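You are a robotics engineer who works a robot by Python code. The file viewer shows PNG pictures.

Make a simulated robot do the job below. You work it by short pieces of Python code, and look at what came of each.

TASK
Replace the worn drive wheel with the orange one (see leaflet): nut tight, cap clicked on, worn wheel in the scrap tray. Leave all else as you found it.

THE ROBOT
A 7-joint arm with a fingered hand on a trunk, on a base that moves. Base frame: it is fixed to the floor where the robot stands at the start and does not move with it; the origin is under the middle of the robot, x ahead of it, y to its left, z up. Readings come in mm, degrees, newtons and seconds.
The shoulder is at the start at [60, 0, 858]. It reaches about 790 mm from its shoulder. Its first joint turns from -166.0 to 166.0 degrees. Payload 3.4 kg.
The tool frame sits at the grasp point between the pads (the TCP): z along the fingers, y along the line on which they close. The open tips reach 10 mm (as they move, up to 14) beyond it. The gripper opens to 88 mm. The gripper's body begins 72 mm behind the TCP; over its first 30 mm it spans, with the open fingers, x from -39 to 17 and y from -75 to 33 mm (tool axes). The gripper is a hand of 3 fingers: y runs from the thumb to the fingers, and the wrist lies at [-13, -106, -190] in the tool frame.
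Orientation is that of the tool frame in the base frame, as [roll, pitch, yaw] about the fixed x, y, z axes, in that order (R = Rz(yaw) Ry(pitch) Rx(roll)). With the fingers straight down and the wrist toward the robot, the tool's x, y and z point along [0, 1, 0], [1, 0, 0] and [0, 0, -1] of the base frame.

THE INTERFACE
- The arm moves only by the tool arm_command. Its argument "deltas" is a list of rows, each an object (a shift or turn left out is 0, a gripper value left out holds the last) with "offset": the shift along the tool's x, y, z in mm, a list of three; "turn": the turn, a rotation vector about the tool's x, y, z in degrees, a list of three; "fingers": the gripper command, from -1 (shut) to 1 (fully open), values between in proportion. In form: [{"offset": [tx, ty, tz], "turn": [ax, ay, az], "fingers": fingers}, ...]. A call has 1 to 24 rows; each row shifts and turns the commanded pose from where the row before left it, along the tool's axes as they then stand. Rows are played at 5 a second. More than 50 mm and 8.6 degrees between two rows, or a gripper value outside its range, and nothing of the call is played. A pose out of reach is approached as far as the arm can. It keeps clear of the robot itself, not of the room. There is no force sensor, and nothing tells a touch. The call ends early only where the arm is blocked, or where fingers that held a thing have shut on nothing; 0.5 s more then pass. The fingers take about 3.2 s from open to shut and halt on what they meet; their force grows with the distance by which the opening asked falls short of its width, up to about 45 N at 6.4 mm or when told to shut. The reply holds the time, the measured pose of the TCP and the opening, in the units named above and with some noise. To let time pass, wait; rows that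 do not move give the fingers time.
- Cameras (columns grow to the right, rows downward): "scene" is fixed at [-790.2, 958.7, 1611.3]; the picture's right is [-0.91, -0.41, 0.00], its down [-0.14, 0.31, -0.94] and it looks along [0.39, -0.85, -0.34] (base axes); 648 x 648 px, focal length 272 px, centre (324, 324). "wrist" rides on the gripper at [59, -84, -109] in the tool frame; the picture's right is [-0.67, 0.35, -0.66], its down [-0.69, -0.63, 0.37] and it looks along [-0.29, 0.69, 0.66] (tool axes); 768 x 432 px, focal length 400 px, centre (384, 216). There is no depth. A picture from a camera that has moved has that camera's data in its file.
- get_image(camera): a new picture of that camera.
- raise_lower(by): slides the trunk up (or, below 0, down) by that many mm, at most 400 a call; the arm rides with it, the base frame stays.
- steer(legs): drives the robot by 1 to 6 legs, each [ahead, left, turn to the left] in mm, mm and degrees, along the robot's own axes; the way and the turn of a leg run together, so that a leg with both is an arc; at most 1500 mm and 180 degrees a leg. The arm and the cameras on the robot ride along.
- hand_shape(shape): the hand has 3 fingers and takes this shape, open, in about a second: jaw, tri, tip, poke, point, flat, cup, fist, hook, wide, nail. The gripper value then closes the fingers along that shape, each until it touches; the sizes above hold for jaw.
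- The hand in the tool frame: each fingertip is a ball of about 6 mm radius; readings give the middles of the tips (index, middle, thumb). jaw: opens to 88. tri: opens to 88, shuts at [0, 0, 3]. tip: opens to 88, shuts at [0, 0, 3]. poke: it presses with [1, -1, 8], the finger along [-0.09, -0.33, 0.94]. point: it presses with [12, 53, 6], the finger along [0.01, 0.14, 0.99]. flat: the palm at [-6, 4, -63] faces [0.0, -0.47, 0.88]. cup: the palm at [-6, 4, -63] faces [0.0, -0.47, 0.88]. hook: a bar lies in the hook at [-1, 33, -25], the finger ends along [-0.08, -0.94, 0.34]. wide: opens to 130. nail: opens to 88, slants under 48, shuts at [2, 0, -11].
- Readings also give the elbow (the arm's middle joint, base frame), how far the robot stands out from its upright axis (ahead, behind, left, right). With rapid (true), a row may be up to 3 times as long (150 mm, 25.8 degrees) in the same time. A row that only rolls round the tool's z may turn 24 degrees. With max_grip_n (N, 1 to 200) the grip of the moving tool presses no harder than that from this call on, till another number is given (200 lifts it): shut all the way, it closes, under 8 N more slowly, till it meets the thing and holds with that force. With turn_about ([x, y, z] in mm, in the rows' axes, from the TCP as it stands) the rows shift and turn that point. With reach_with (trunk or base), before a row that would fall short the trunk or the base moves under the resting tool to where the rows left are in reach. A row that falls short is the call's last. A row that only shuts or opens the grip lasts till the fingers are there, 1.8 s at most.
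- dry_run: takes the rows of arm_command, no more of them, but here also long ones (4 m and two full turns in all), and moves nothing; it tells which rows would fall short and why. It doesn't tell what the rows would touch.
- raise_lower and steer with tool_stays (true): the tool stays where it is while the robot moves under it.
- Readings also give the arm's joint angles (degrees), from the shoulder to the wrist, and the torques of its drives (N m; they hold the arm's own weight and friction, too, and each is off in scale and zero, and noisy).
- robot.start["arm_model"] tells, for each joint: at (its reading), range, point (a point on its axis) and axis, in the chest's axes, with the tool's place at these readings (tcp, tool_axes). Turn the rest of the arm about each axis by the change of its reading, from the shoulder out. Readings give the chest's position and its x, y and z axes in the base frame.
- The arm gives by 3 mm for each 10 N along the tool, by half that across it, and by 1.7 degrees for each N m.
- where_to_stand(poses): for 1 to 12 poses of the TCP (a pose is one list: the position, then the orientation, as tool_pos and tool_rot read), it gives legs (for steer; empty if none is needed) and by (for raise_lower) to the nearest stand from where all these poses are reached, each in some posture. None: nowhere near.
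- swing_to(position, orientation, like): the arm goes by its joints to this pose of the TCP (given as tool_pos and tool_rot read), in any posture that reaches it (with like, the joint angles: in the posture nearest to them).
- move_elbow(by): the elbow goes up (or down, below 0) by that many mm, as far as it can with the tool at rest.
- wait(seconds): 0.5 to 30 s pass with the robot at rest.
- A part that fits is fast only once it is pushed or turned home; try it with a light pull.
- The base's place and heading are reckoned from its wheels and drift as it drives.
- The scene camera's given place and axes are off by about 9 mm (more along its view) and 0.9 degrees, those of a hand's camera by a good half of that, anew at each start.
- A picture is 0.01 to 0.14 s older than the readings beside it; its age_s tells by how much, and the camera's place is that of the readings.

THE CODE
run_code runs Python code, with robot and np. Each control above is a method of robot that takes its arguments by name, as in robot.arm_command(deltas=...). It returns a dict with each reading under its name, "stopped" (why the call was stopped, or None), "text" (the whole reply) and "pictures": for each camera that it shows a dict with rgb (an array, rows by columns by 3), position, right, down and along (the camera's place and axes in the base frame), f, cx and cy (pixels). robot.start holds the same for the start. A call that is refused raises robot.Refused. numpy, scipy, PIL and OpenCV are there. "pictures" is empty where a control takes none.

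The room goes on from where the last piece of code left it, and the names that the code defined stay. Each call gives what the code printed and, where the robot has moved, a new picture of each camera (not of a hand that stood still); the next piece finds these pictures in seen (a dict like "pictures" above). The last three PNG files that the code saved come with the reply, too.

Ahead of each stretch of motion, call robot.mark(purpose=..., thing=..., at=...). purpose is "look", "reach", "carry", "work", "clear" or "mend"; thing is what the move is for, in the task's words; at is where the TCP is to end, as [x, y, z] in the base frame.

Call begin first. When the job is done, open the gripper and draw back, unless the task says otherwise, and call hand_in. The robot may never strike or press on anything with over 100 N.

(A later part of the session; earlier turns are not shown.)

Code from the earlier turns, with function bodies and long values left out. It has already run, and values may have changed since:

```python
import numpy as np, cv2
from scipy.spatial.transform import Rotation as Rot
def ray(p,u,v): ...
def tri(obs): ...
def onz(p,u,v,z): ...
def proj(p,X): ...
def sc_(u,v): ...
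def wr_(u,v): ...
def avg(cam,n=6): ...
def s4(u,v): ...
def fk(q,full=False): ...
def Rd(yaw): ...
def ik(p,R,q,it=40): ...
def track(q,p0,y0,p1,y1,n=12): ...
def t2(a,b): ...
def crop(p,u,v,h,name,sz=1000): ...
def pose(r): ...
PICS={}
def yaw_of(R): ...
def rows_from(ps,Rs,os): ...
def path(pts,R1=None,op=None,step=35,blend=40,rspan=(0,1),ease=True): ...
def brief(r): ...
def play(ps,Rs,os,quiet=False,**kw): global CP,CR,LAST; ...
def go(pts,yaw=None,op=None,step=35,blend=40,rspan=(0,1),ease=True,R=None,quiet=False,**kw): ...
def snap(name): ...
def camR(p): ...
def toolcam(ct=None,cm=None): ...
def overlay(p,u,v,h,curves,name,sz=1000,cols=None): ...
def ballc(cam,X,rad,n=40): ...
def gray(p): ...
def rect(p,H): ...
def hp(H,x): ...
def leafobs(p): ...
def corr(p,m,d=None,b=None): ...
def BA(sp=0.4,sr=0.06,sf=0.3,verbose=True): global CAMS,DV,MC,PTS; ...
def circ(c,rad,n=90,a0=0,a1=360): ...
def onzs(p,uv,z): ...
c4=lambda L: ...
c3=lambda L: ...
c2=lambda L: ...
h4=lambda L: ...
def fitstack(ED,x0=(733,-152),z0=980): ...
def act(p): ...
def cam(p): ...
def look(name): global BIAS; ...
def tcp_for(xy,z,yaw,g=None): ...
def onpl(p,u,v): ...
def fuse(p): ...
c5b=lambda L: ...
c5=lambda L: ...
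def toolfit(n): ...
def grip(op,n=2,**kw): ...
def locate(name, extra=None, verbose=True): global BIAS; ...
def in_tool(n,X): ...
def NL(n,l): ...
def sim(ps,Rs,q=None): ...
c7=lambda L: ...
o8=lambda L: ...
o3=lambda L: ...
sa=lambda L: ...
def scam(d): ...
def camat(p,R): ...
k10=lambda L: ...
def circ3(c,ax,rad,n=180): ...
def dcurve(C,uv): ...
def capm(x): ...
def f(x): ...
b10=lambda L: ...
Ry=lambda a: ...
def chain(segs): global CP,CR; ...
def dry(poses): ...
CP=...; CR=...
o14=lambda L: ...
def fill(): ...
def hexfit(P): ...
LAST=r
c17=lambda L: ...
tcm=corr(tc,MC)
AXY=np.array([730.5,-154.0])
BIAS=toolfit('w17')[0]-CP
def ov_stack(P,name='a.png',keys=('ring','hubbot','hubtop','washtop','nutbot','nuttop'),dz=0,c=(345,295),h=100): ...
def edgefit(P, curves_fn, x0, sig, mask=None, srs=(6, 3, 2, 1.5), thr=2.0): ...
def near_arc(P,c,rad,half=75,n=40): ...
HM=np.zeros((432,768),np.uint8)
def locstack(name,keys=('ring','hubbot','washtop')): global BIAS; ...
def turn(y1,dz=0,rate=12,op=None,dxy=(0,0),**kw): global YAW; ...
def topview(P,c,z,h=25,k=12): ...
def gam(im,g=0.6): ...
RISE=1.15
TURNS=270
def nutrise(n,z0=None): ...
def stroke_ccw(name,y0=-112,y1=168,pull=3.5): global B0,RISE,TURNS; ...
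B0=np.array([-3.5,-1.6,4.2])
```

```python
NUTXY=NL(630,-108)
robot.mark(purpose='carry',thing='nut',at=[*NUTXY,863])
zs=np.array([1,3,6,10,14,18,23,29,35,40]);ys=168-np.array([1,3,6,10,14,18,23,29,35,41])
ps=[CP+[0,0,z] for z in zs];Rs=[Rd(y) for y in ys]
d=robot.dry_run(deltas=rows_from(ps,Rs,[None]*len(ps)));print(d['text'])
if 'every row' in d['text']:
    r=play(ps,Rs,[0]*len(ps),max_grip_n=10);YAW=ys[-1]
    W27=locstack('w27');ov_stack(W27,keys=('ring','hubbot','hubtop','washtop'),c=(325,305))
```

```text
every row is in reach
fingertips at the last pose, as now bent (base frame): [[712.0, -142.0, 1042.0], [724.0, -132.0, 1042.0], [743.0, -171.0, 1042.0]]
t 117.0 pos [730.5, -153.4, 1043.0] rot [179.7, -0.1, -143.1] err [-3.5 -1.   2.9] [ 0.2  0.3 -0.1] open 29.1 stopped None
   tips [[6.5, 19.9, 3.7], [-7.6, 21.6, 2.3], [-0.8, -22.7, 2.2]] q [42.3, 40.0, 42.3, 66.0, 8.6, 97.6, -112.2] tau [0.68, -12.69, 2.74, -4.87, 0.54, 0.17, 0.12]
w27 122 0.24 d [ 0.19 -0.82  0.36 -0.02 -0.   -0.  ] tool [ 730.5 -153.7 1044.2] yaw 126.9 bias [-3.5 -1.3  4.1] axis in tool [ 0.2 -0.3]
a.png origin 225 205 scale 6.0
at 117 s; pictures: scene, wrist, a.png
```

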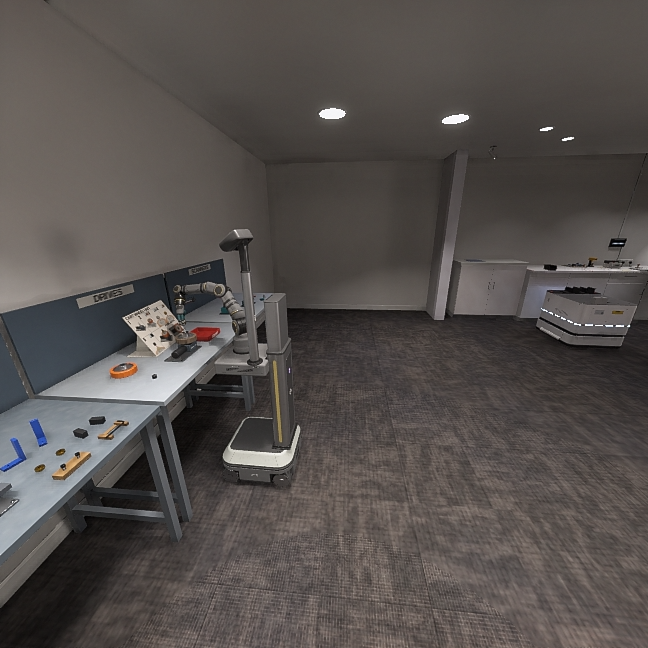

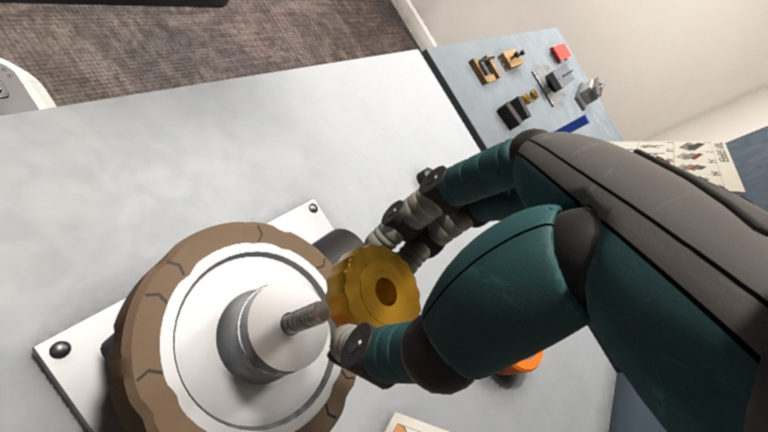

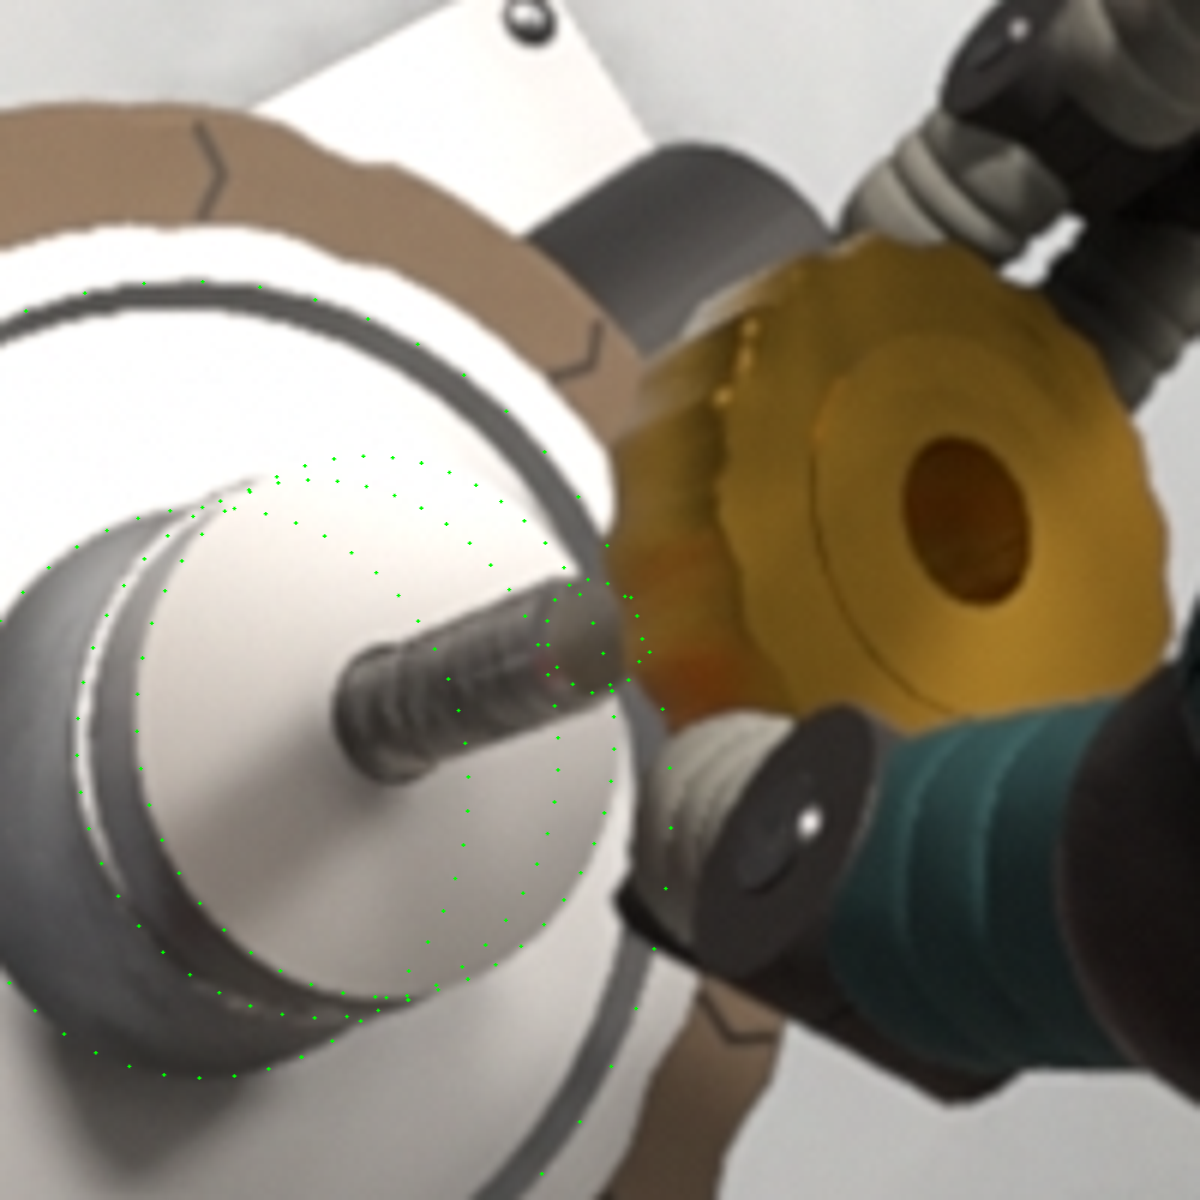

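```python
def rebase():
    global CP,BIAS
    CP=CP+BIAS;BIAS=np.zeros(3)
rebase()
def nut_curves(x,camt):
    ax=Rot.from_rotvec(np.radians([x[3],x[4],0])).as_matrix();c=np.array(x[:3])
    az=np.degrees(np.arctan2(camt['position'][1]-c[1],camt['position'][0]-c[0]))
    Cs=[circ([0,0,0],5.0,40),circ([0,0,0.3],18.0,120),circ([0,0,11.6],18.2,40,az-15,az+70),circ([0,0,0.2],11.0,30,az-50,az+50)]
    return [proj(camt,C@ax.T+c) for C in Cs]
TM=np.zeros((432,768),np.uint8);cv2.fillPoly(TM,[np.int32([[325,345],[335,320],[365,316],[415,313],[425,280],[768,280],[768,432],[325,432]])],255)
def nut_in_hand(n,x0):
    x,k,e=edgefit(PICS[n],lambda x:nut_curves(x,tcm),x0,np.array([2,2,2,4,4.]),TM,srs=(5,3,2,1.5));print(n,'nut top centre in tool',x.round(2),k,e);return x
xn=nut_in_hand('w27',[-0.8,0.3,-4,0,0])
pp=path([[*NUTXY,1035],[*NUTXY,876]],Rd(20),step=32,blend=90,rspan=(0,0.7))
d=robot.dry_run(deltas=rows_from(*[a[:24] for a in pp]));print(len(pp[0]),d['text'])
if 'every row' in d['text']:
    r=play(*pp);YAW=20
    W28=locate('w28');xn=nut_in_hand('w28',xn);overlay(W28,375,295,70,nut_curves(xn,tcm),'a.png',1120)
```

```text
w27 nut top centre in tool [-1.5  -0.52 -3.9   0.33 -0.49] 144 0.5
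23 every row is in reach
fingertips at the last pose, as now bent (base frame): [[645.0, 124.0, 873.0], [651.0, 111.0, 874.0], [607.0, 103.0, 875.0]]
t 122.0 pos [626.9, 110.1, 877.1] rot [179.9, 0.1, 110.4] err [-2.6 -0.5  1.1] [-0.1 -0.1  0.4] open 29.1 stopped None
   tips [[6.5, 19.9, 3.7], [-7.6, 21.6, 2.3], [-0.8, -22.7, 2.2]] q [-8.9, 28.4, 30.7, 114.0, -81.2, 32.3, 99.9] tau [0.25, -10.72, 1.52, -4.67, -0.37, -0.04, 0.14]
w28 0 marks; d [0. 0. 0. 0. 0. 0.] tool [627.3 109.7 876.3] bias [-2.3 -0.9  0.3] rot err [-0.11 -0.07  0.35] axis in tool [-283.2    5.1]
w28 nut top centre in tool [-1.54 -0.67 -3.91  0.4   0.27] 164 0.52
a.png origin 305 225 scale 8.0
at 122 s; pictures: scene, wrist, a.png
```

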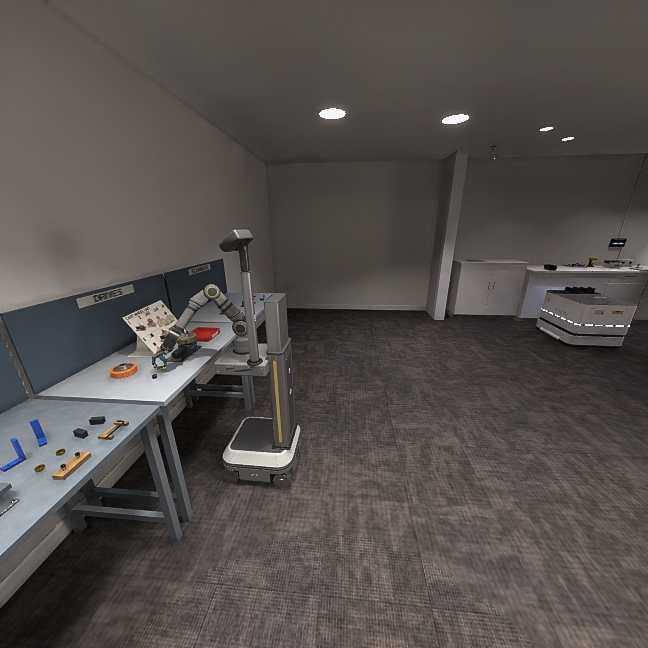

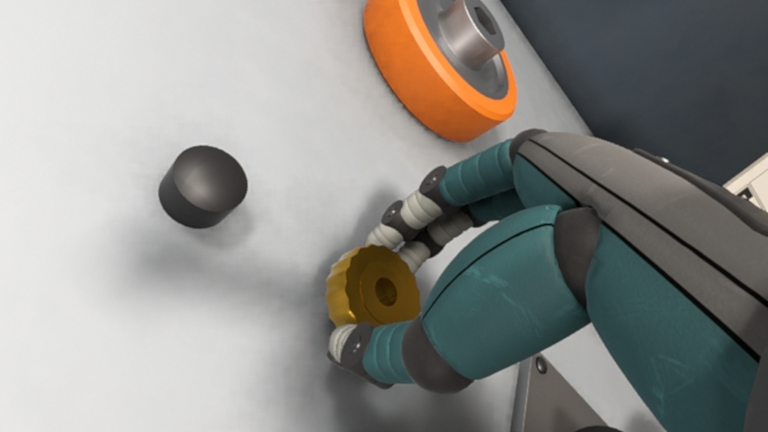

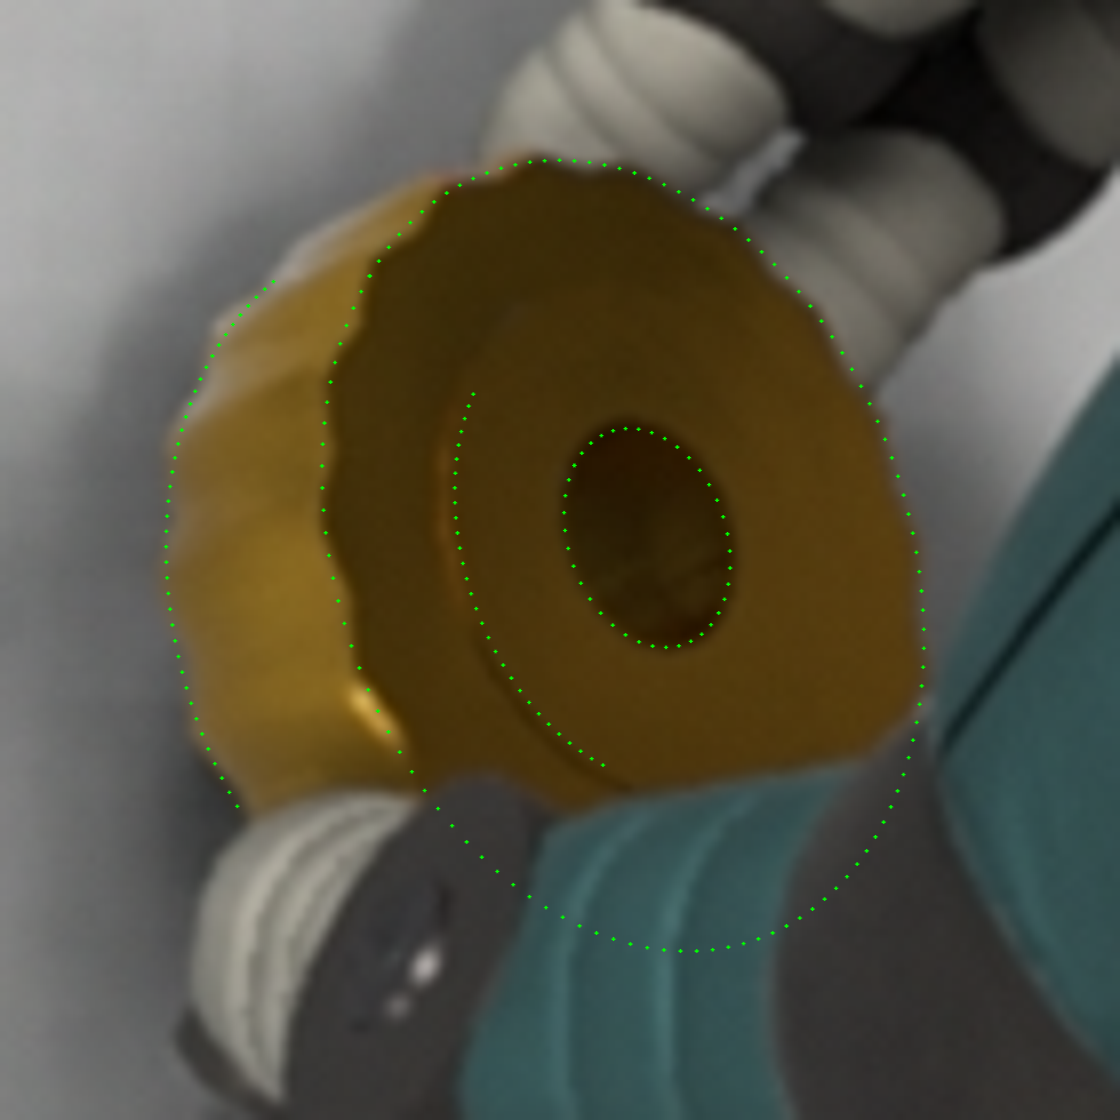

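```python
def nut_curves(x,camt):
    ax=Rot.from_rotvec(np.radians([x[3],x[4],0])).as_matrix();c=np.array(x[:3])
    az=np.degrees(np.arctan2(camt['position'][1]-c[1],camt['position'][0]-c[0]))
    Cs=[circ([0,0,0],5.2,50),circ([0,0,0.3],18.0,120),circ([0,0,11.6],18.2,40,az-15,az+70)]
    return [proj(camt,C@ax.T+c) for C in Cs]
r=go([[*NUTXY,862.3]],step=5)
W29=locate('w29');xn=nut_in_hand('w29',xn)
robot.mark(purpose='clear',thing='nut',at=[*NUTXY,920])
r=grip(56,1)
W30=locate('w30');xn=nut_in_hand('w30',xn);overlay(W30,375,295,70,nut_curves(xn,tcm),'a.png',1120)
a,R=toolfit('w30');NUTW=a+R@xn[:3];print(NUTW)
```

```text
t 123.3 pos [628.0, 112.3, 864.0] rot [179.9, 0.2, 110.3] err [-1.5  1.7  1.7] [-0.2 -0.2  0.3] open 29.1 stopped None
   tips [[6.5, 19.9, 3.7], [-7.6, 21.6, 2.3], [-0.8, -22.7, 2.2]] q [-10.2, 30.6, 29.3, 113.7, -84.7, 32.0, 103.4] tau [0.11, -10.3, 1.62, -4.97, -0.37, 0.11, 0.13]
w29 0 marks; d [0. 0. 0. 0. 0. 0.] tool [628.  112.  864.1] bias [-1.5  1.4  1.8] rot err [-0.19 -0.13  0.34] axis in tool [-285.1    3.6]
w29 nut top centre in tool [-1.59 -0.5  -3.9   0.95  0.33] 159 0.26
t 124.7 pos [628.0, 112.1, 863.5] rot [179.9, 0.1, 110.3] err [-1.5  1.5  1.2] [-0.1 -0.1  0.3] open 56.9 stopped None
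   tips [[7.4, 33.7, 4.0], [-7.2, 33.7, 2.7], [0.3, -34.1, 3.0]] q [-10.3, 30.6, 29.2, 113.7, -84.9, 32.0, 103.6] tau [0.35, -10.34, 1.59, -4.45, -0.26, 0.03, 0.08]
w30 0 marks; d [0. 0. 0. 0. 0. 0.] tool [628.  111.9 863.6] bias [-1.6  1.2  1.3] rot err [-0.13 -0.12  0.34] axis in tool [-284.9    3.7]
w30 nut top centre in tool [-1.54 -0.37 -3.94  0.26  0.58] 153 0.28
a.png origin 305 225 scale 8.0
[628.15274632 110.30088132 867.58176843]
at 125 s; pictures: scene, wrist, a.png
```

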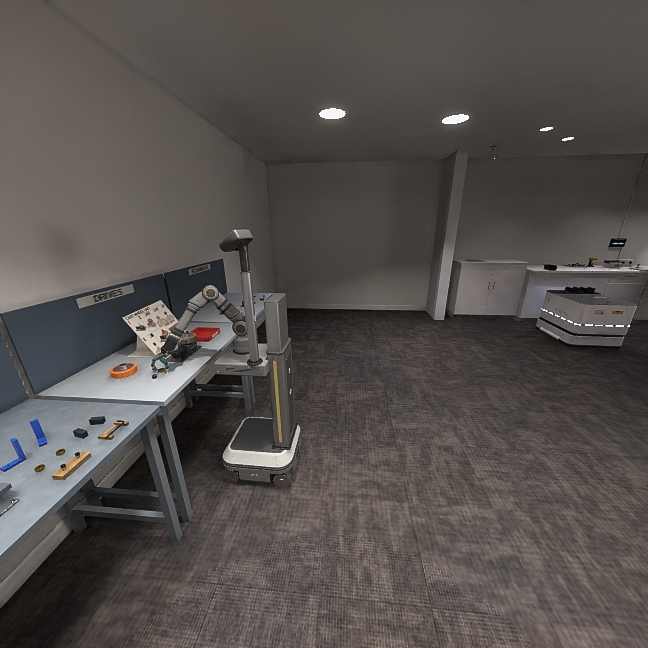

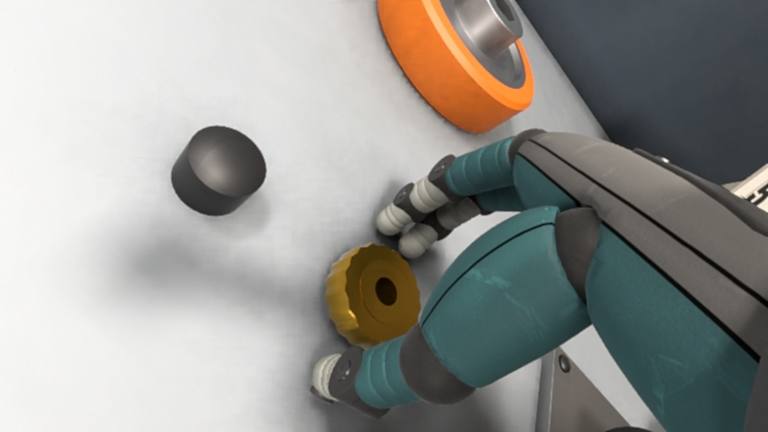

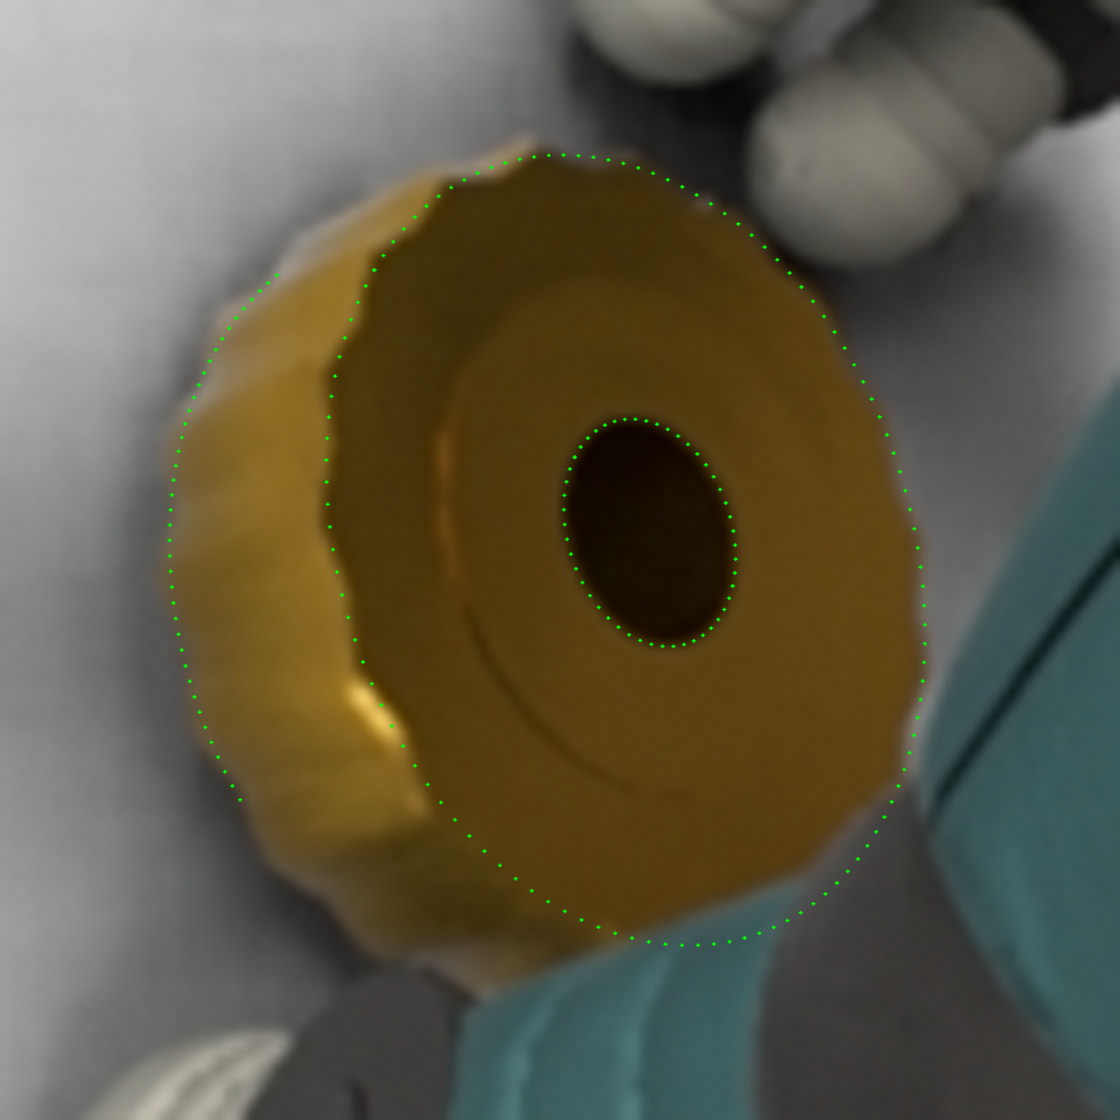

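```python
robot.mark(purpose='reach',thing='washer',at=[*AXY,981])
BIAS=np.array([-1.5,0,0.7]);rebase()
r=go([[*CP[:2],1000],[700,-85,1040],[*AXY,1035],[*AXY,998]],yaw=20,op=54,step=32,blend=70)
W31=locstack('w31');ov_stack(W31,keys=('ring','hubbot','hubtop','washtop'))
```

```text
t 128.4 pos [731.0, -154.6, 997.4] rot [179.9, 0.1, 110.4] err [ 0.5 -0.6 -0.6] [-0.1 -0.1  0.4] open 54.7 stopped None
   tips [[6.2, 33.1, 4.3], [-7.2, 33.7, 2.7], [0.8, -32.9, 3.1]] q [23.4, 0.2, 11.7, 120.6, 19.8, 24.2, -29.1] tau [0.36, -7.01, 0.44, -5.54, 0.02, -0.42, 0.12]
w31 110 0.2 d [-0.08  0.27 -0.08 -0.01 -0.03  0.01] tool [ 731.2 -154.5  997.2] yaw 20.4 bias [ 0.7 -0.5 -0.8] axis in tool [ 0.8 -0.5]
a.png origin 245 195 scale 6.0
at 128 s; pictures: scene, wrist, a.png
```

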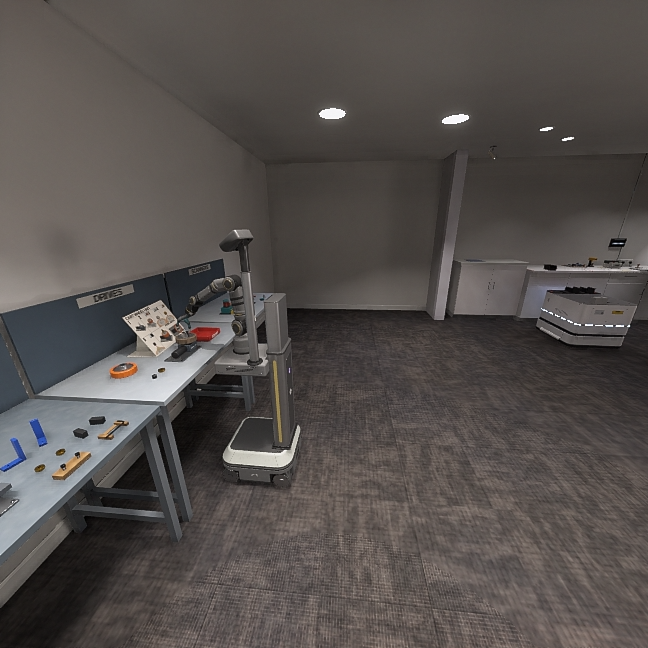

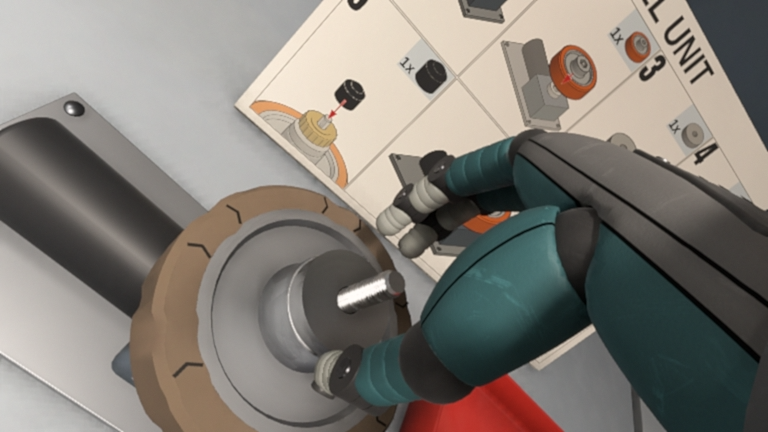

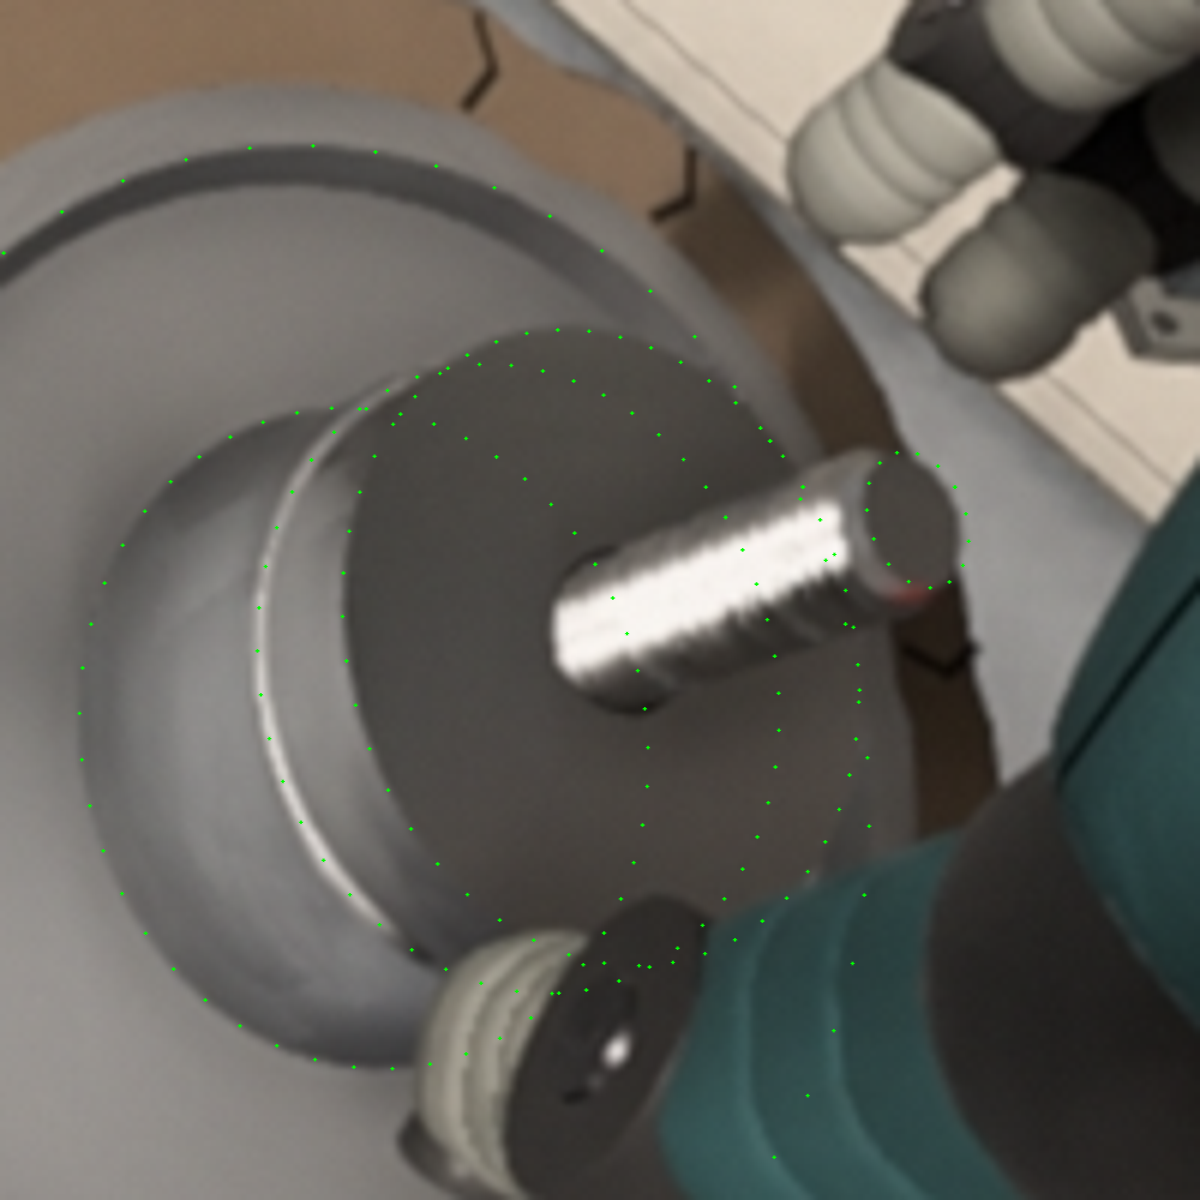

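```python
GX=np.array([0,-0.5,0])
r=go([tcp_for(AXY,980.3,20)-BIAS],step=6)
W32=locstack('w32')
a,R=toolfit('w32');e=tcp_for(AXY,980.4,20)-a
p1=CP+(e if np.linalg.norm(e)>0.7 else 0)
r=play([p1]*4,[CR]*4,[54,0,0,0],max_grip_n=7.5)
W33=locstack('w33');ov_stack(W33,keys=('ring','hubbot','hubtop','washtop'),c=(360,290))
```

```text
t 129.8 pos [731.7, -152.4, 980.0] rot [179.9, 0.1, 110.3] err [ 1.5  0.9 -1.1] [-0.1 -0.1  0.3] open 54.7 stopped None
   tips [[6.2, 33.1, 4.3], [-7.2, 33.7, 2.7], [0.8, -32.9, 3.1]] q [23.2, 2.1, 11.9, 121.9, 21.0, 21.1, -30.5] tau [0.15, -7.54, 0.39, -5.24, 0.13, -0.43, 0.12]
w32 92 0.24 d [ 0.36 -0.29  0.05 -0.02 -0.   -0.  ] tool [ 732.3 -152.9  980.7] yaw 20.3 bias [ 2.1  0.4 -0.3] axis in tool [-0.4 -2.1]
t 132.2 pos [731.1, -153.5, 981.0] rot [179.8, 0.1, 110.3] err [2.2 0.7 0.3] [-0.  -0.2  0.3] open 35.0 stopped None
   tips [[7.9, 22.8, 3.6], [-6.7, 22.0, 4.0], [0.3, -26.2, 2.0]] q [23.4, 1.8, 11.8, 122.2, 21.7, 21.1, -31.3] tau [0.41, -7.16, 0.33, -4.86, 0.09, -0.05, 0.08]
w33 99 0.24 d [-0.07  0.02 -0.19 -0.02  0.04 -0.  ] tool [ 730.9 -154.5  980.7] yaw 20.3 bias [ 2.  -0.2  0. ] axis in tool [ 0.6 -0.3]
a.png origin 260 190 scale 6.0
at 132 s; pictures: scene, wrist, a.png
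```

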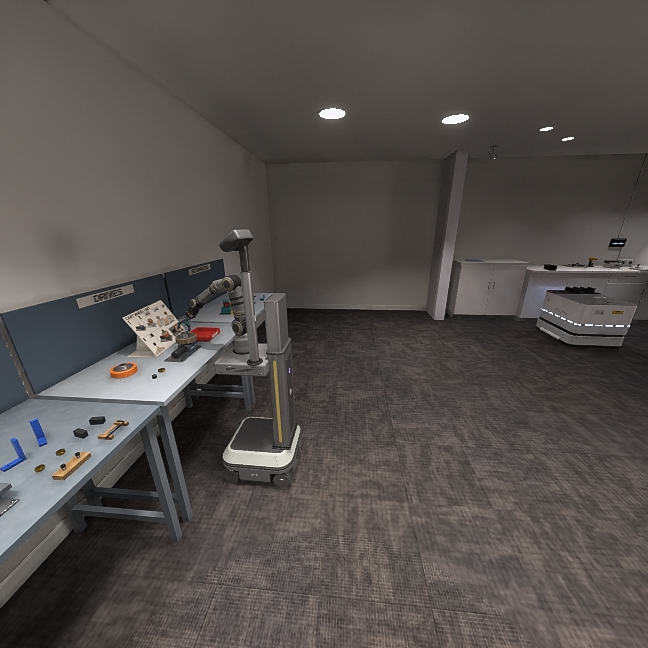

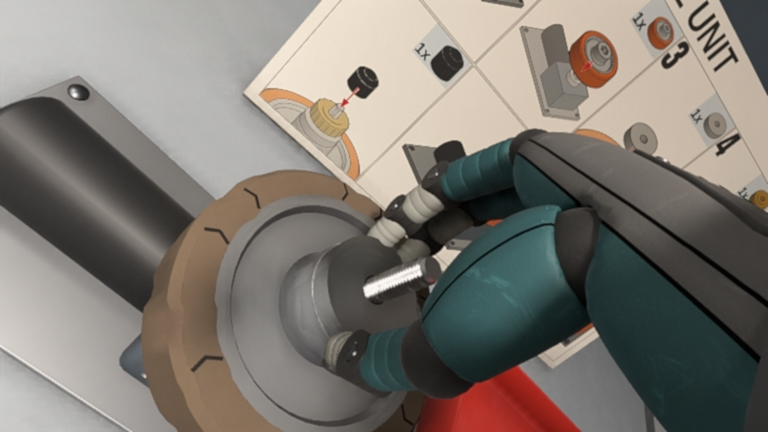

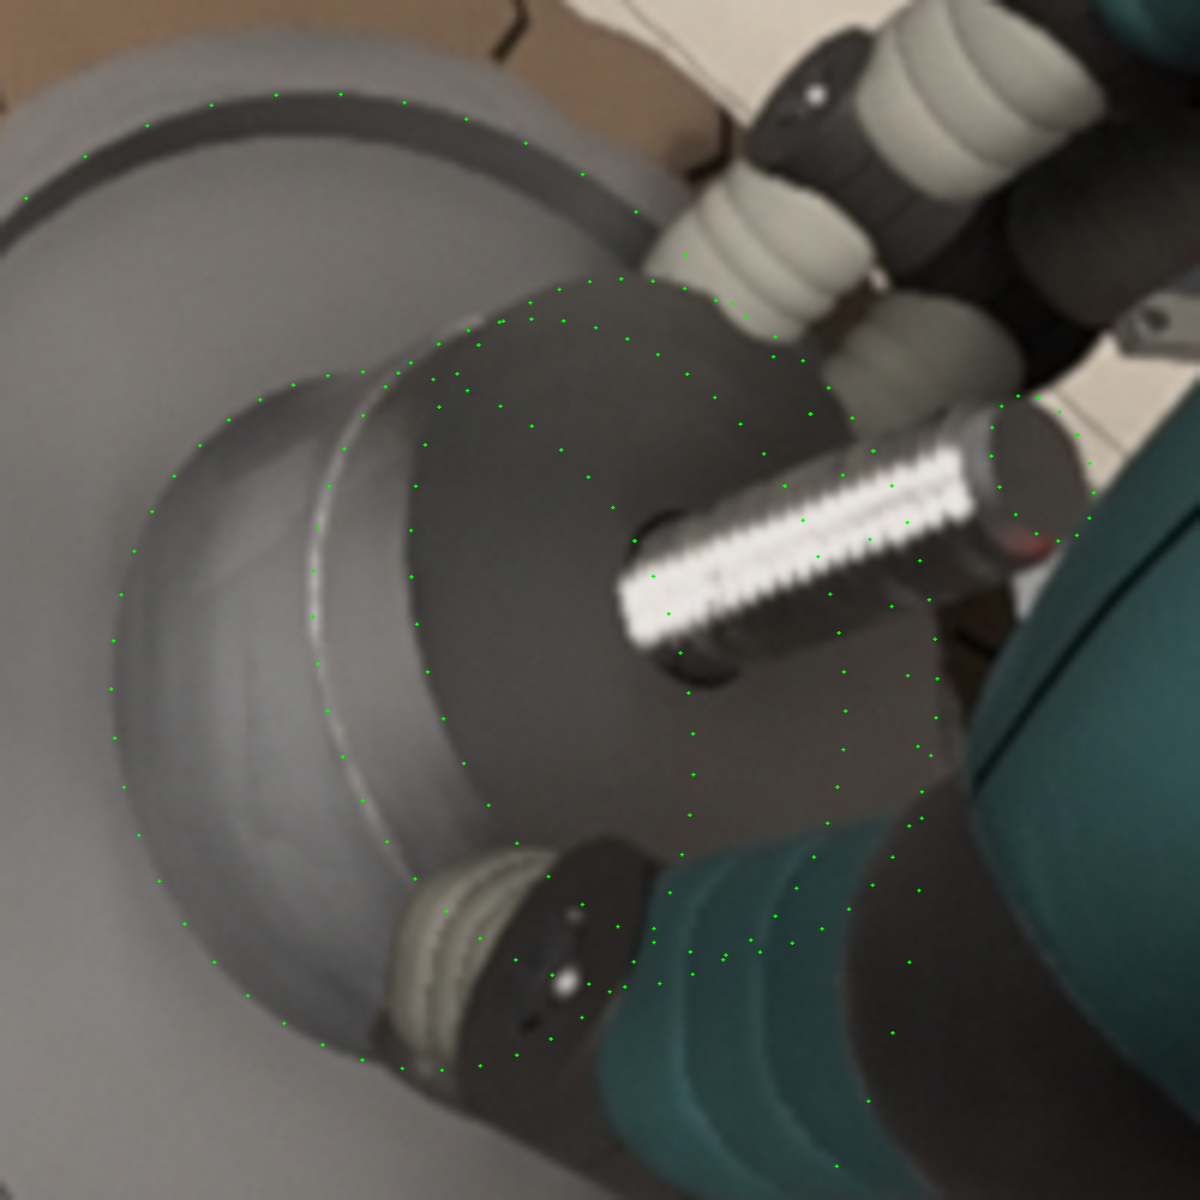

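```python
WASHXY=NL(545,-170)
robot.mark(purpose='carry',thing='washer',at=[*WASHXY,861])
r=go([CP+[0,0,62]],step=7)
W34=locstack('w34',keys=('ring','hubbot'));ov_stack(W34,keys=('ring','hubbot','hubtop'),c=(325,305))
def wash_curves(x,camt):
    ax=Rot.from_rotvec(np.radians([x[3],x[4],0])).as_matrix();c=np.array(x[:3])
    az=np.degrees(np.arctan2(camt['position'][1]-c[1],camt['position'][0]-c[0]))
    Cs=[circ([0,0,0],x[5],50),circ([0,0,0],20.9,120),circ([0,0,x[6]],20.9,40,az-5,az+70)]
    return [proj(camt,C@ax.T+c) for C in Cs]
def wash_in_hand(n,x0):
    x,k,e=edgefit(PICS[n],lambda x:wash_curves(x,tcm),x0,np.array([2,2,2,4,4.,0.5,0.7]),TM,srs=(5,3,2,1.5),thr=1.5);print(n,'washer top centre in tool',x.round(2),k,e);return x
xw=wash_in_hand('w34',[0.5,-0.5,-0.2,0,0,5.7,9]);overlay(W34,370,295,70,wash_curves(xw,tcm),'b.png',1120)
```

```text
t 134.8 pos [730.6, -153.6, 1043.3] rot [179.9, 0.1, 110.3] err [1.7 0.6 0.6] [-0.1 -0.1  0.3] open 34.9 stopped None
   tips [[7.4, 23.1, 2.9], [-7.1, 22.2, 2.9], [0.3, -26.2, 2.0]] q [23.4, -3.5, 11.4, 115.7, 16.4, 32.5, -24.7] tau [0.37, -7.24, 0.12, -6.57, 0.12, -0.39, 0.11]
w34 98 0.01 d [ 0.95 -0.06 -1.05  0.02  0.03 -0.03] tool [ 731.  -154.1 1042.3] yaw 20.3 bias [ 2.1  0.1 -0.4] axis in tool [ 0.3 -0.5]
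a.png origin 225 205 scale 6.0
w34 washer top centre in tool [ 0.99 -0.73 -0.87  0.41  0.64  5.56  9.37] 160 0.03
b.png origin 300 225 scale 8.0
at 135 s; pictures: scene, wrist, a.png, b.png
```

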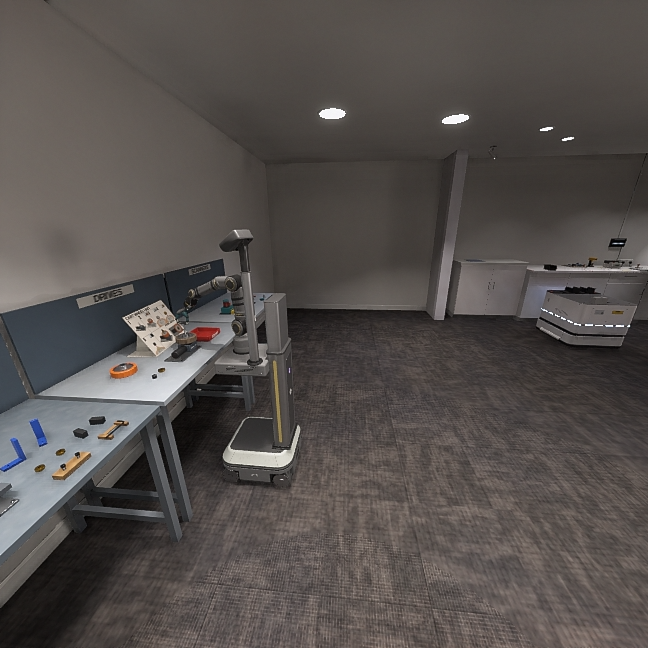

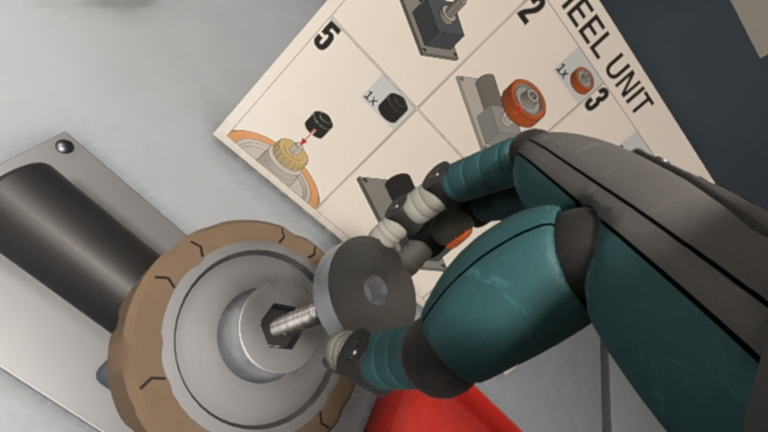

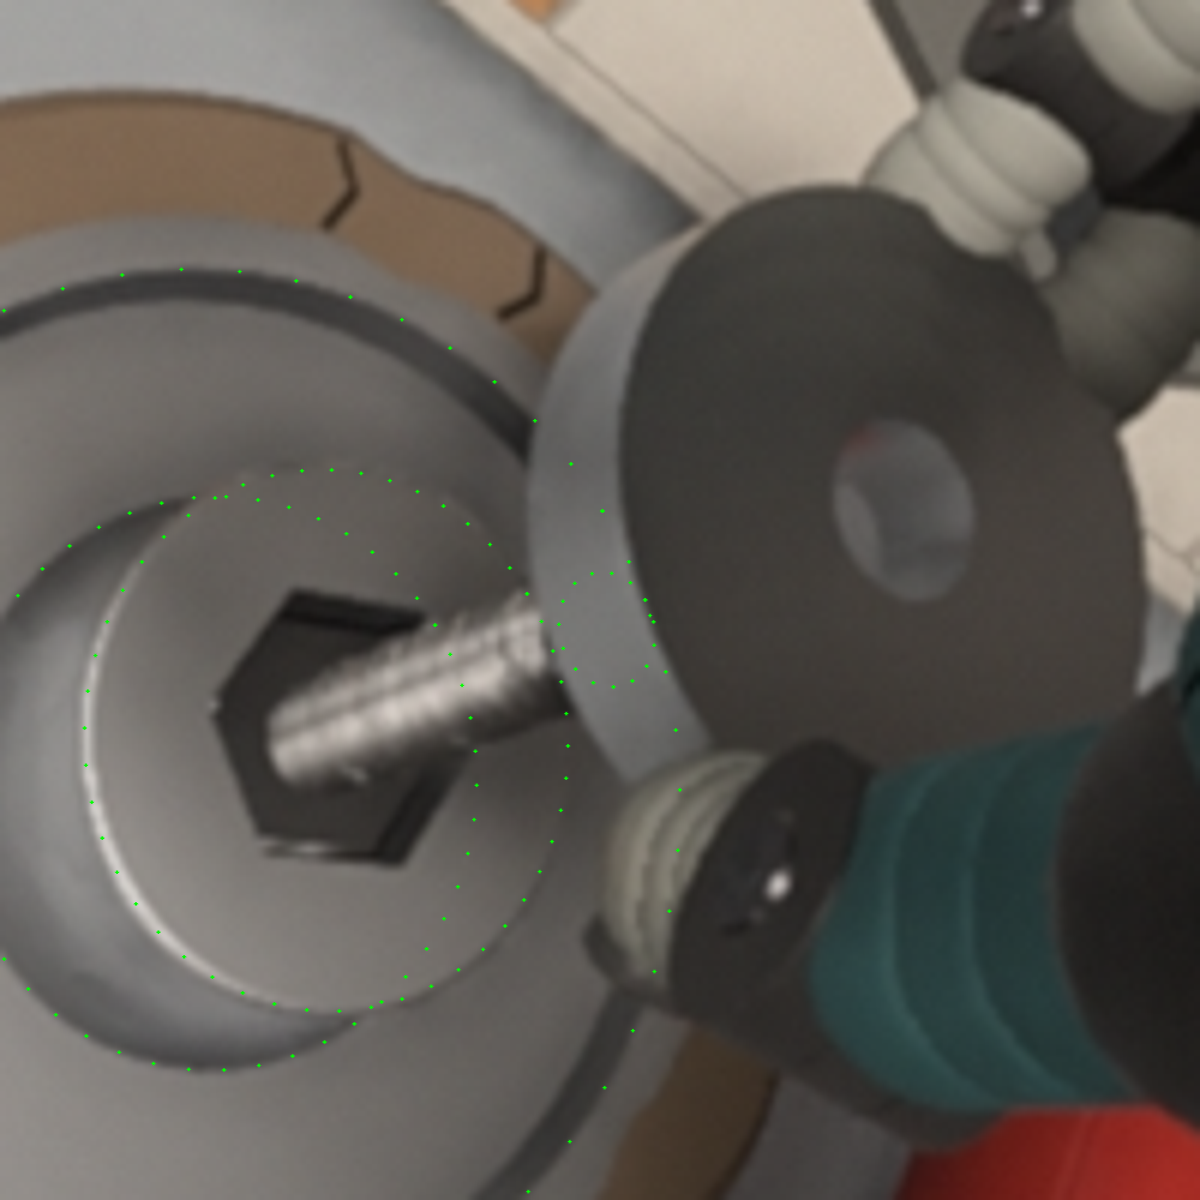

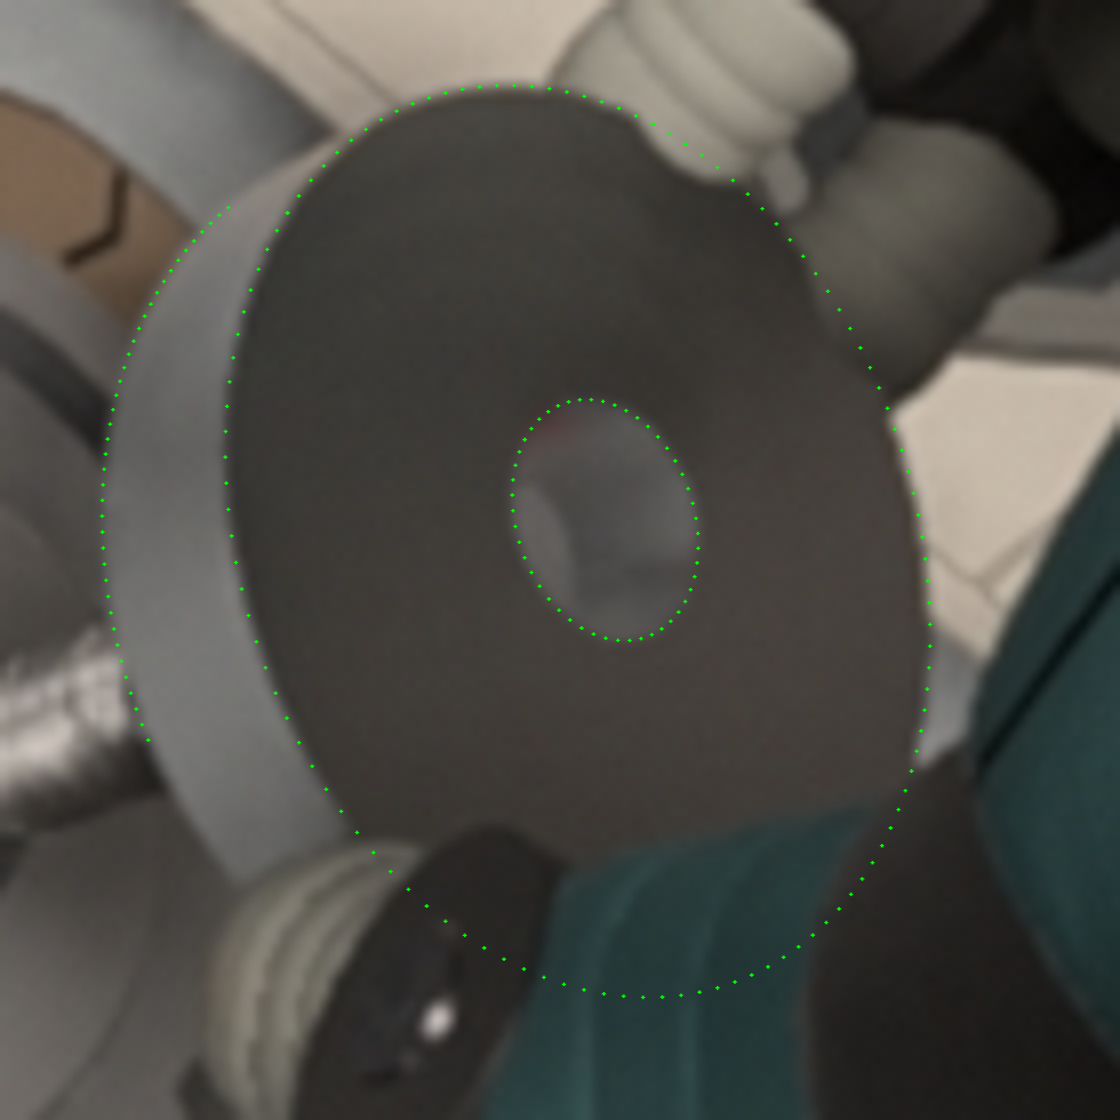

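```python
c34=lambda L:np.array(L)/6+[225,205]
Hh=onzs(W34,c34([(295,588),(425,615),(400,868),(262,850),(212,705)]),972)[:,:2]-AXY
print('hex corners',(np.degrees(np.arctan2(Hh[:,1],Hh[:,0]))%60).round(1),np.linalg.norm(Hh,axis=1).round(1))
WASHXY=NL(565,-162);BIAS=np.array([1.3,0,0]);rebase()
pp=path([[*WASHXY,1030],[*WASHXY,872]],Rd(10),step=32,blend=80,rspan=(0,0.7))
d=robot.dry_run(deltas=rows_from(*pp));print(len(pp[0]),d['text'],sim(*pp[:2])[-1])
if 'every row' in d['text']:
    robot.mark(purpose='carry',thing='washer',at=[*WASHXY,860])
    r=play(*pp);YAW=10
    W35=locate('w35');xw=wash_in_hand('w35',xw)
    r=go([[*WASHXY,860.0-BIAS[2]*0.5]],step=4)
    W36=locate('w36');xw=wash_in_hand('w36',xw);overlay(W36,370,295,70,wash_curves(xw,tcm),'b.png',1120)
```

```text
hex corners [18.4 18.2 19.5 18.7 18.5] [11.9 11.9 11.9 11.8 11.6]
14 every row is in reach
fingertips at the last pose, as now bent (base frame): [[607.0, 49.0, 869.0], [609.0, 34.0, 869.0], [560.0, 33.0, 870.0]] (array([ 85., -27., 119., 132., -27.,  10.,  77.]), True)
t 138.0 pos [584.9, 39.9, 871.7] rot [180.0, 0.0, 100.4] err [-1.6  2.  -0.3] [ 0.  -0.   0.4] open 34.7 stopped None
   tips [[7.4, 23.1, 2.9], [-7.1, 22.2, 2.9], [0.3, -25.4, 2.6]] q [81.9, -30.0, 115.9, 132.1, -9.4, 9.0, 60.5] tau [0.28, 6.08, -2.5, -3.67, -0.04, -0.38, 0.07]
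w35 7 marks; d [-0.1  -0.13  0.46 -0.01 -0.03 -0.01] tool [586.   39.2 872. ] bias [-0.6  1.3  0. ] rot err [-0.07 -0.06  0.35] axis in tool [-216.   107.5]
w35 washer top centre in tool [ 0.73 -1.11 -0.98  0.27  0.31  5.46  9.36] 158 0.03
t 139.5 pos [585.3, 37.1, 861.0] rot [180.0, 0.0, 100.4] err [-1.2 -0.8  1. ] [ 0.  -0.   0.4] open 34.7 stopped None
   tips [[7.4, 23.1, 2.9], [-7.1, 22.2, 2.9], [0.3, -25.4, 2.6]] q [84.0, -31.7, 118.3, 132.4, -8.4, 6.9, 60.8] tau [0.81, 5.6, -2.31, -3.8, -0.02, -0.34, 0.12]
w36 6 marks; d [-0.12 -0.14 -0.03 -0.01 -0.01 -0.01] tool [585.3  37.6 861.2] bias [-1.3 -0.3  1.2] rot err [-0.08 -0.02  0.39] axis in tool [-214.6  108.3]
w36 washer top centre in tool [ 6.100e-01 -8.700e-01 -6.700e-01 -1.000e-02  1.400e-01  5.460e+00
  1.207e+01] 152 0.04
b.png origin 300 225 scale 8.0
at 139 s; pictures: scene, wrist, b.png
```

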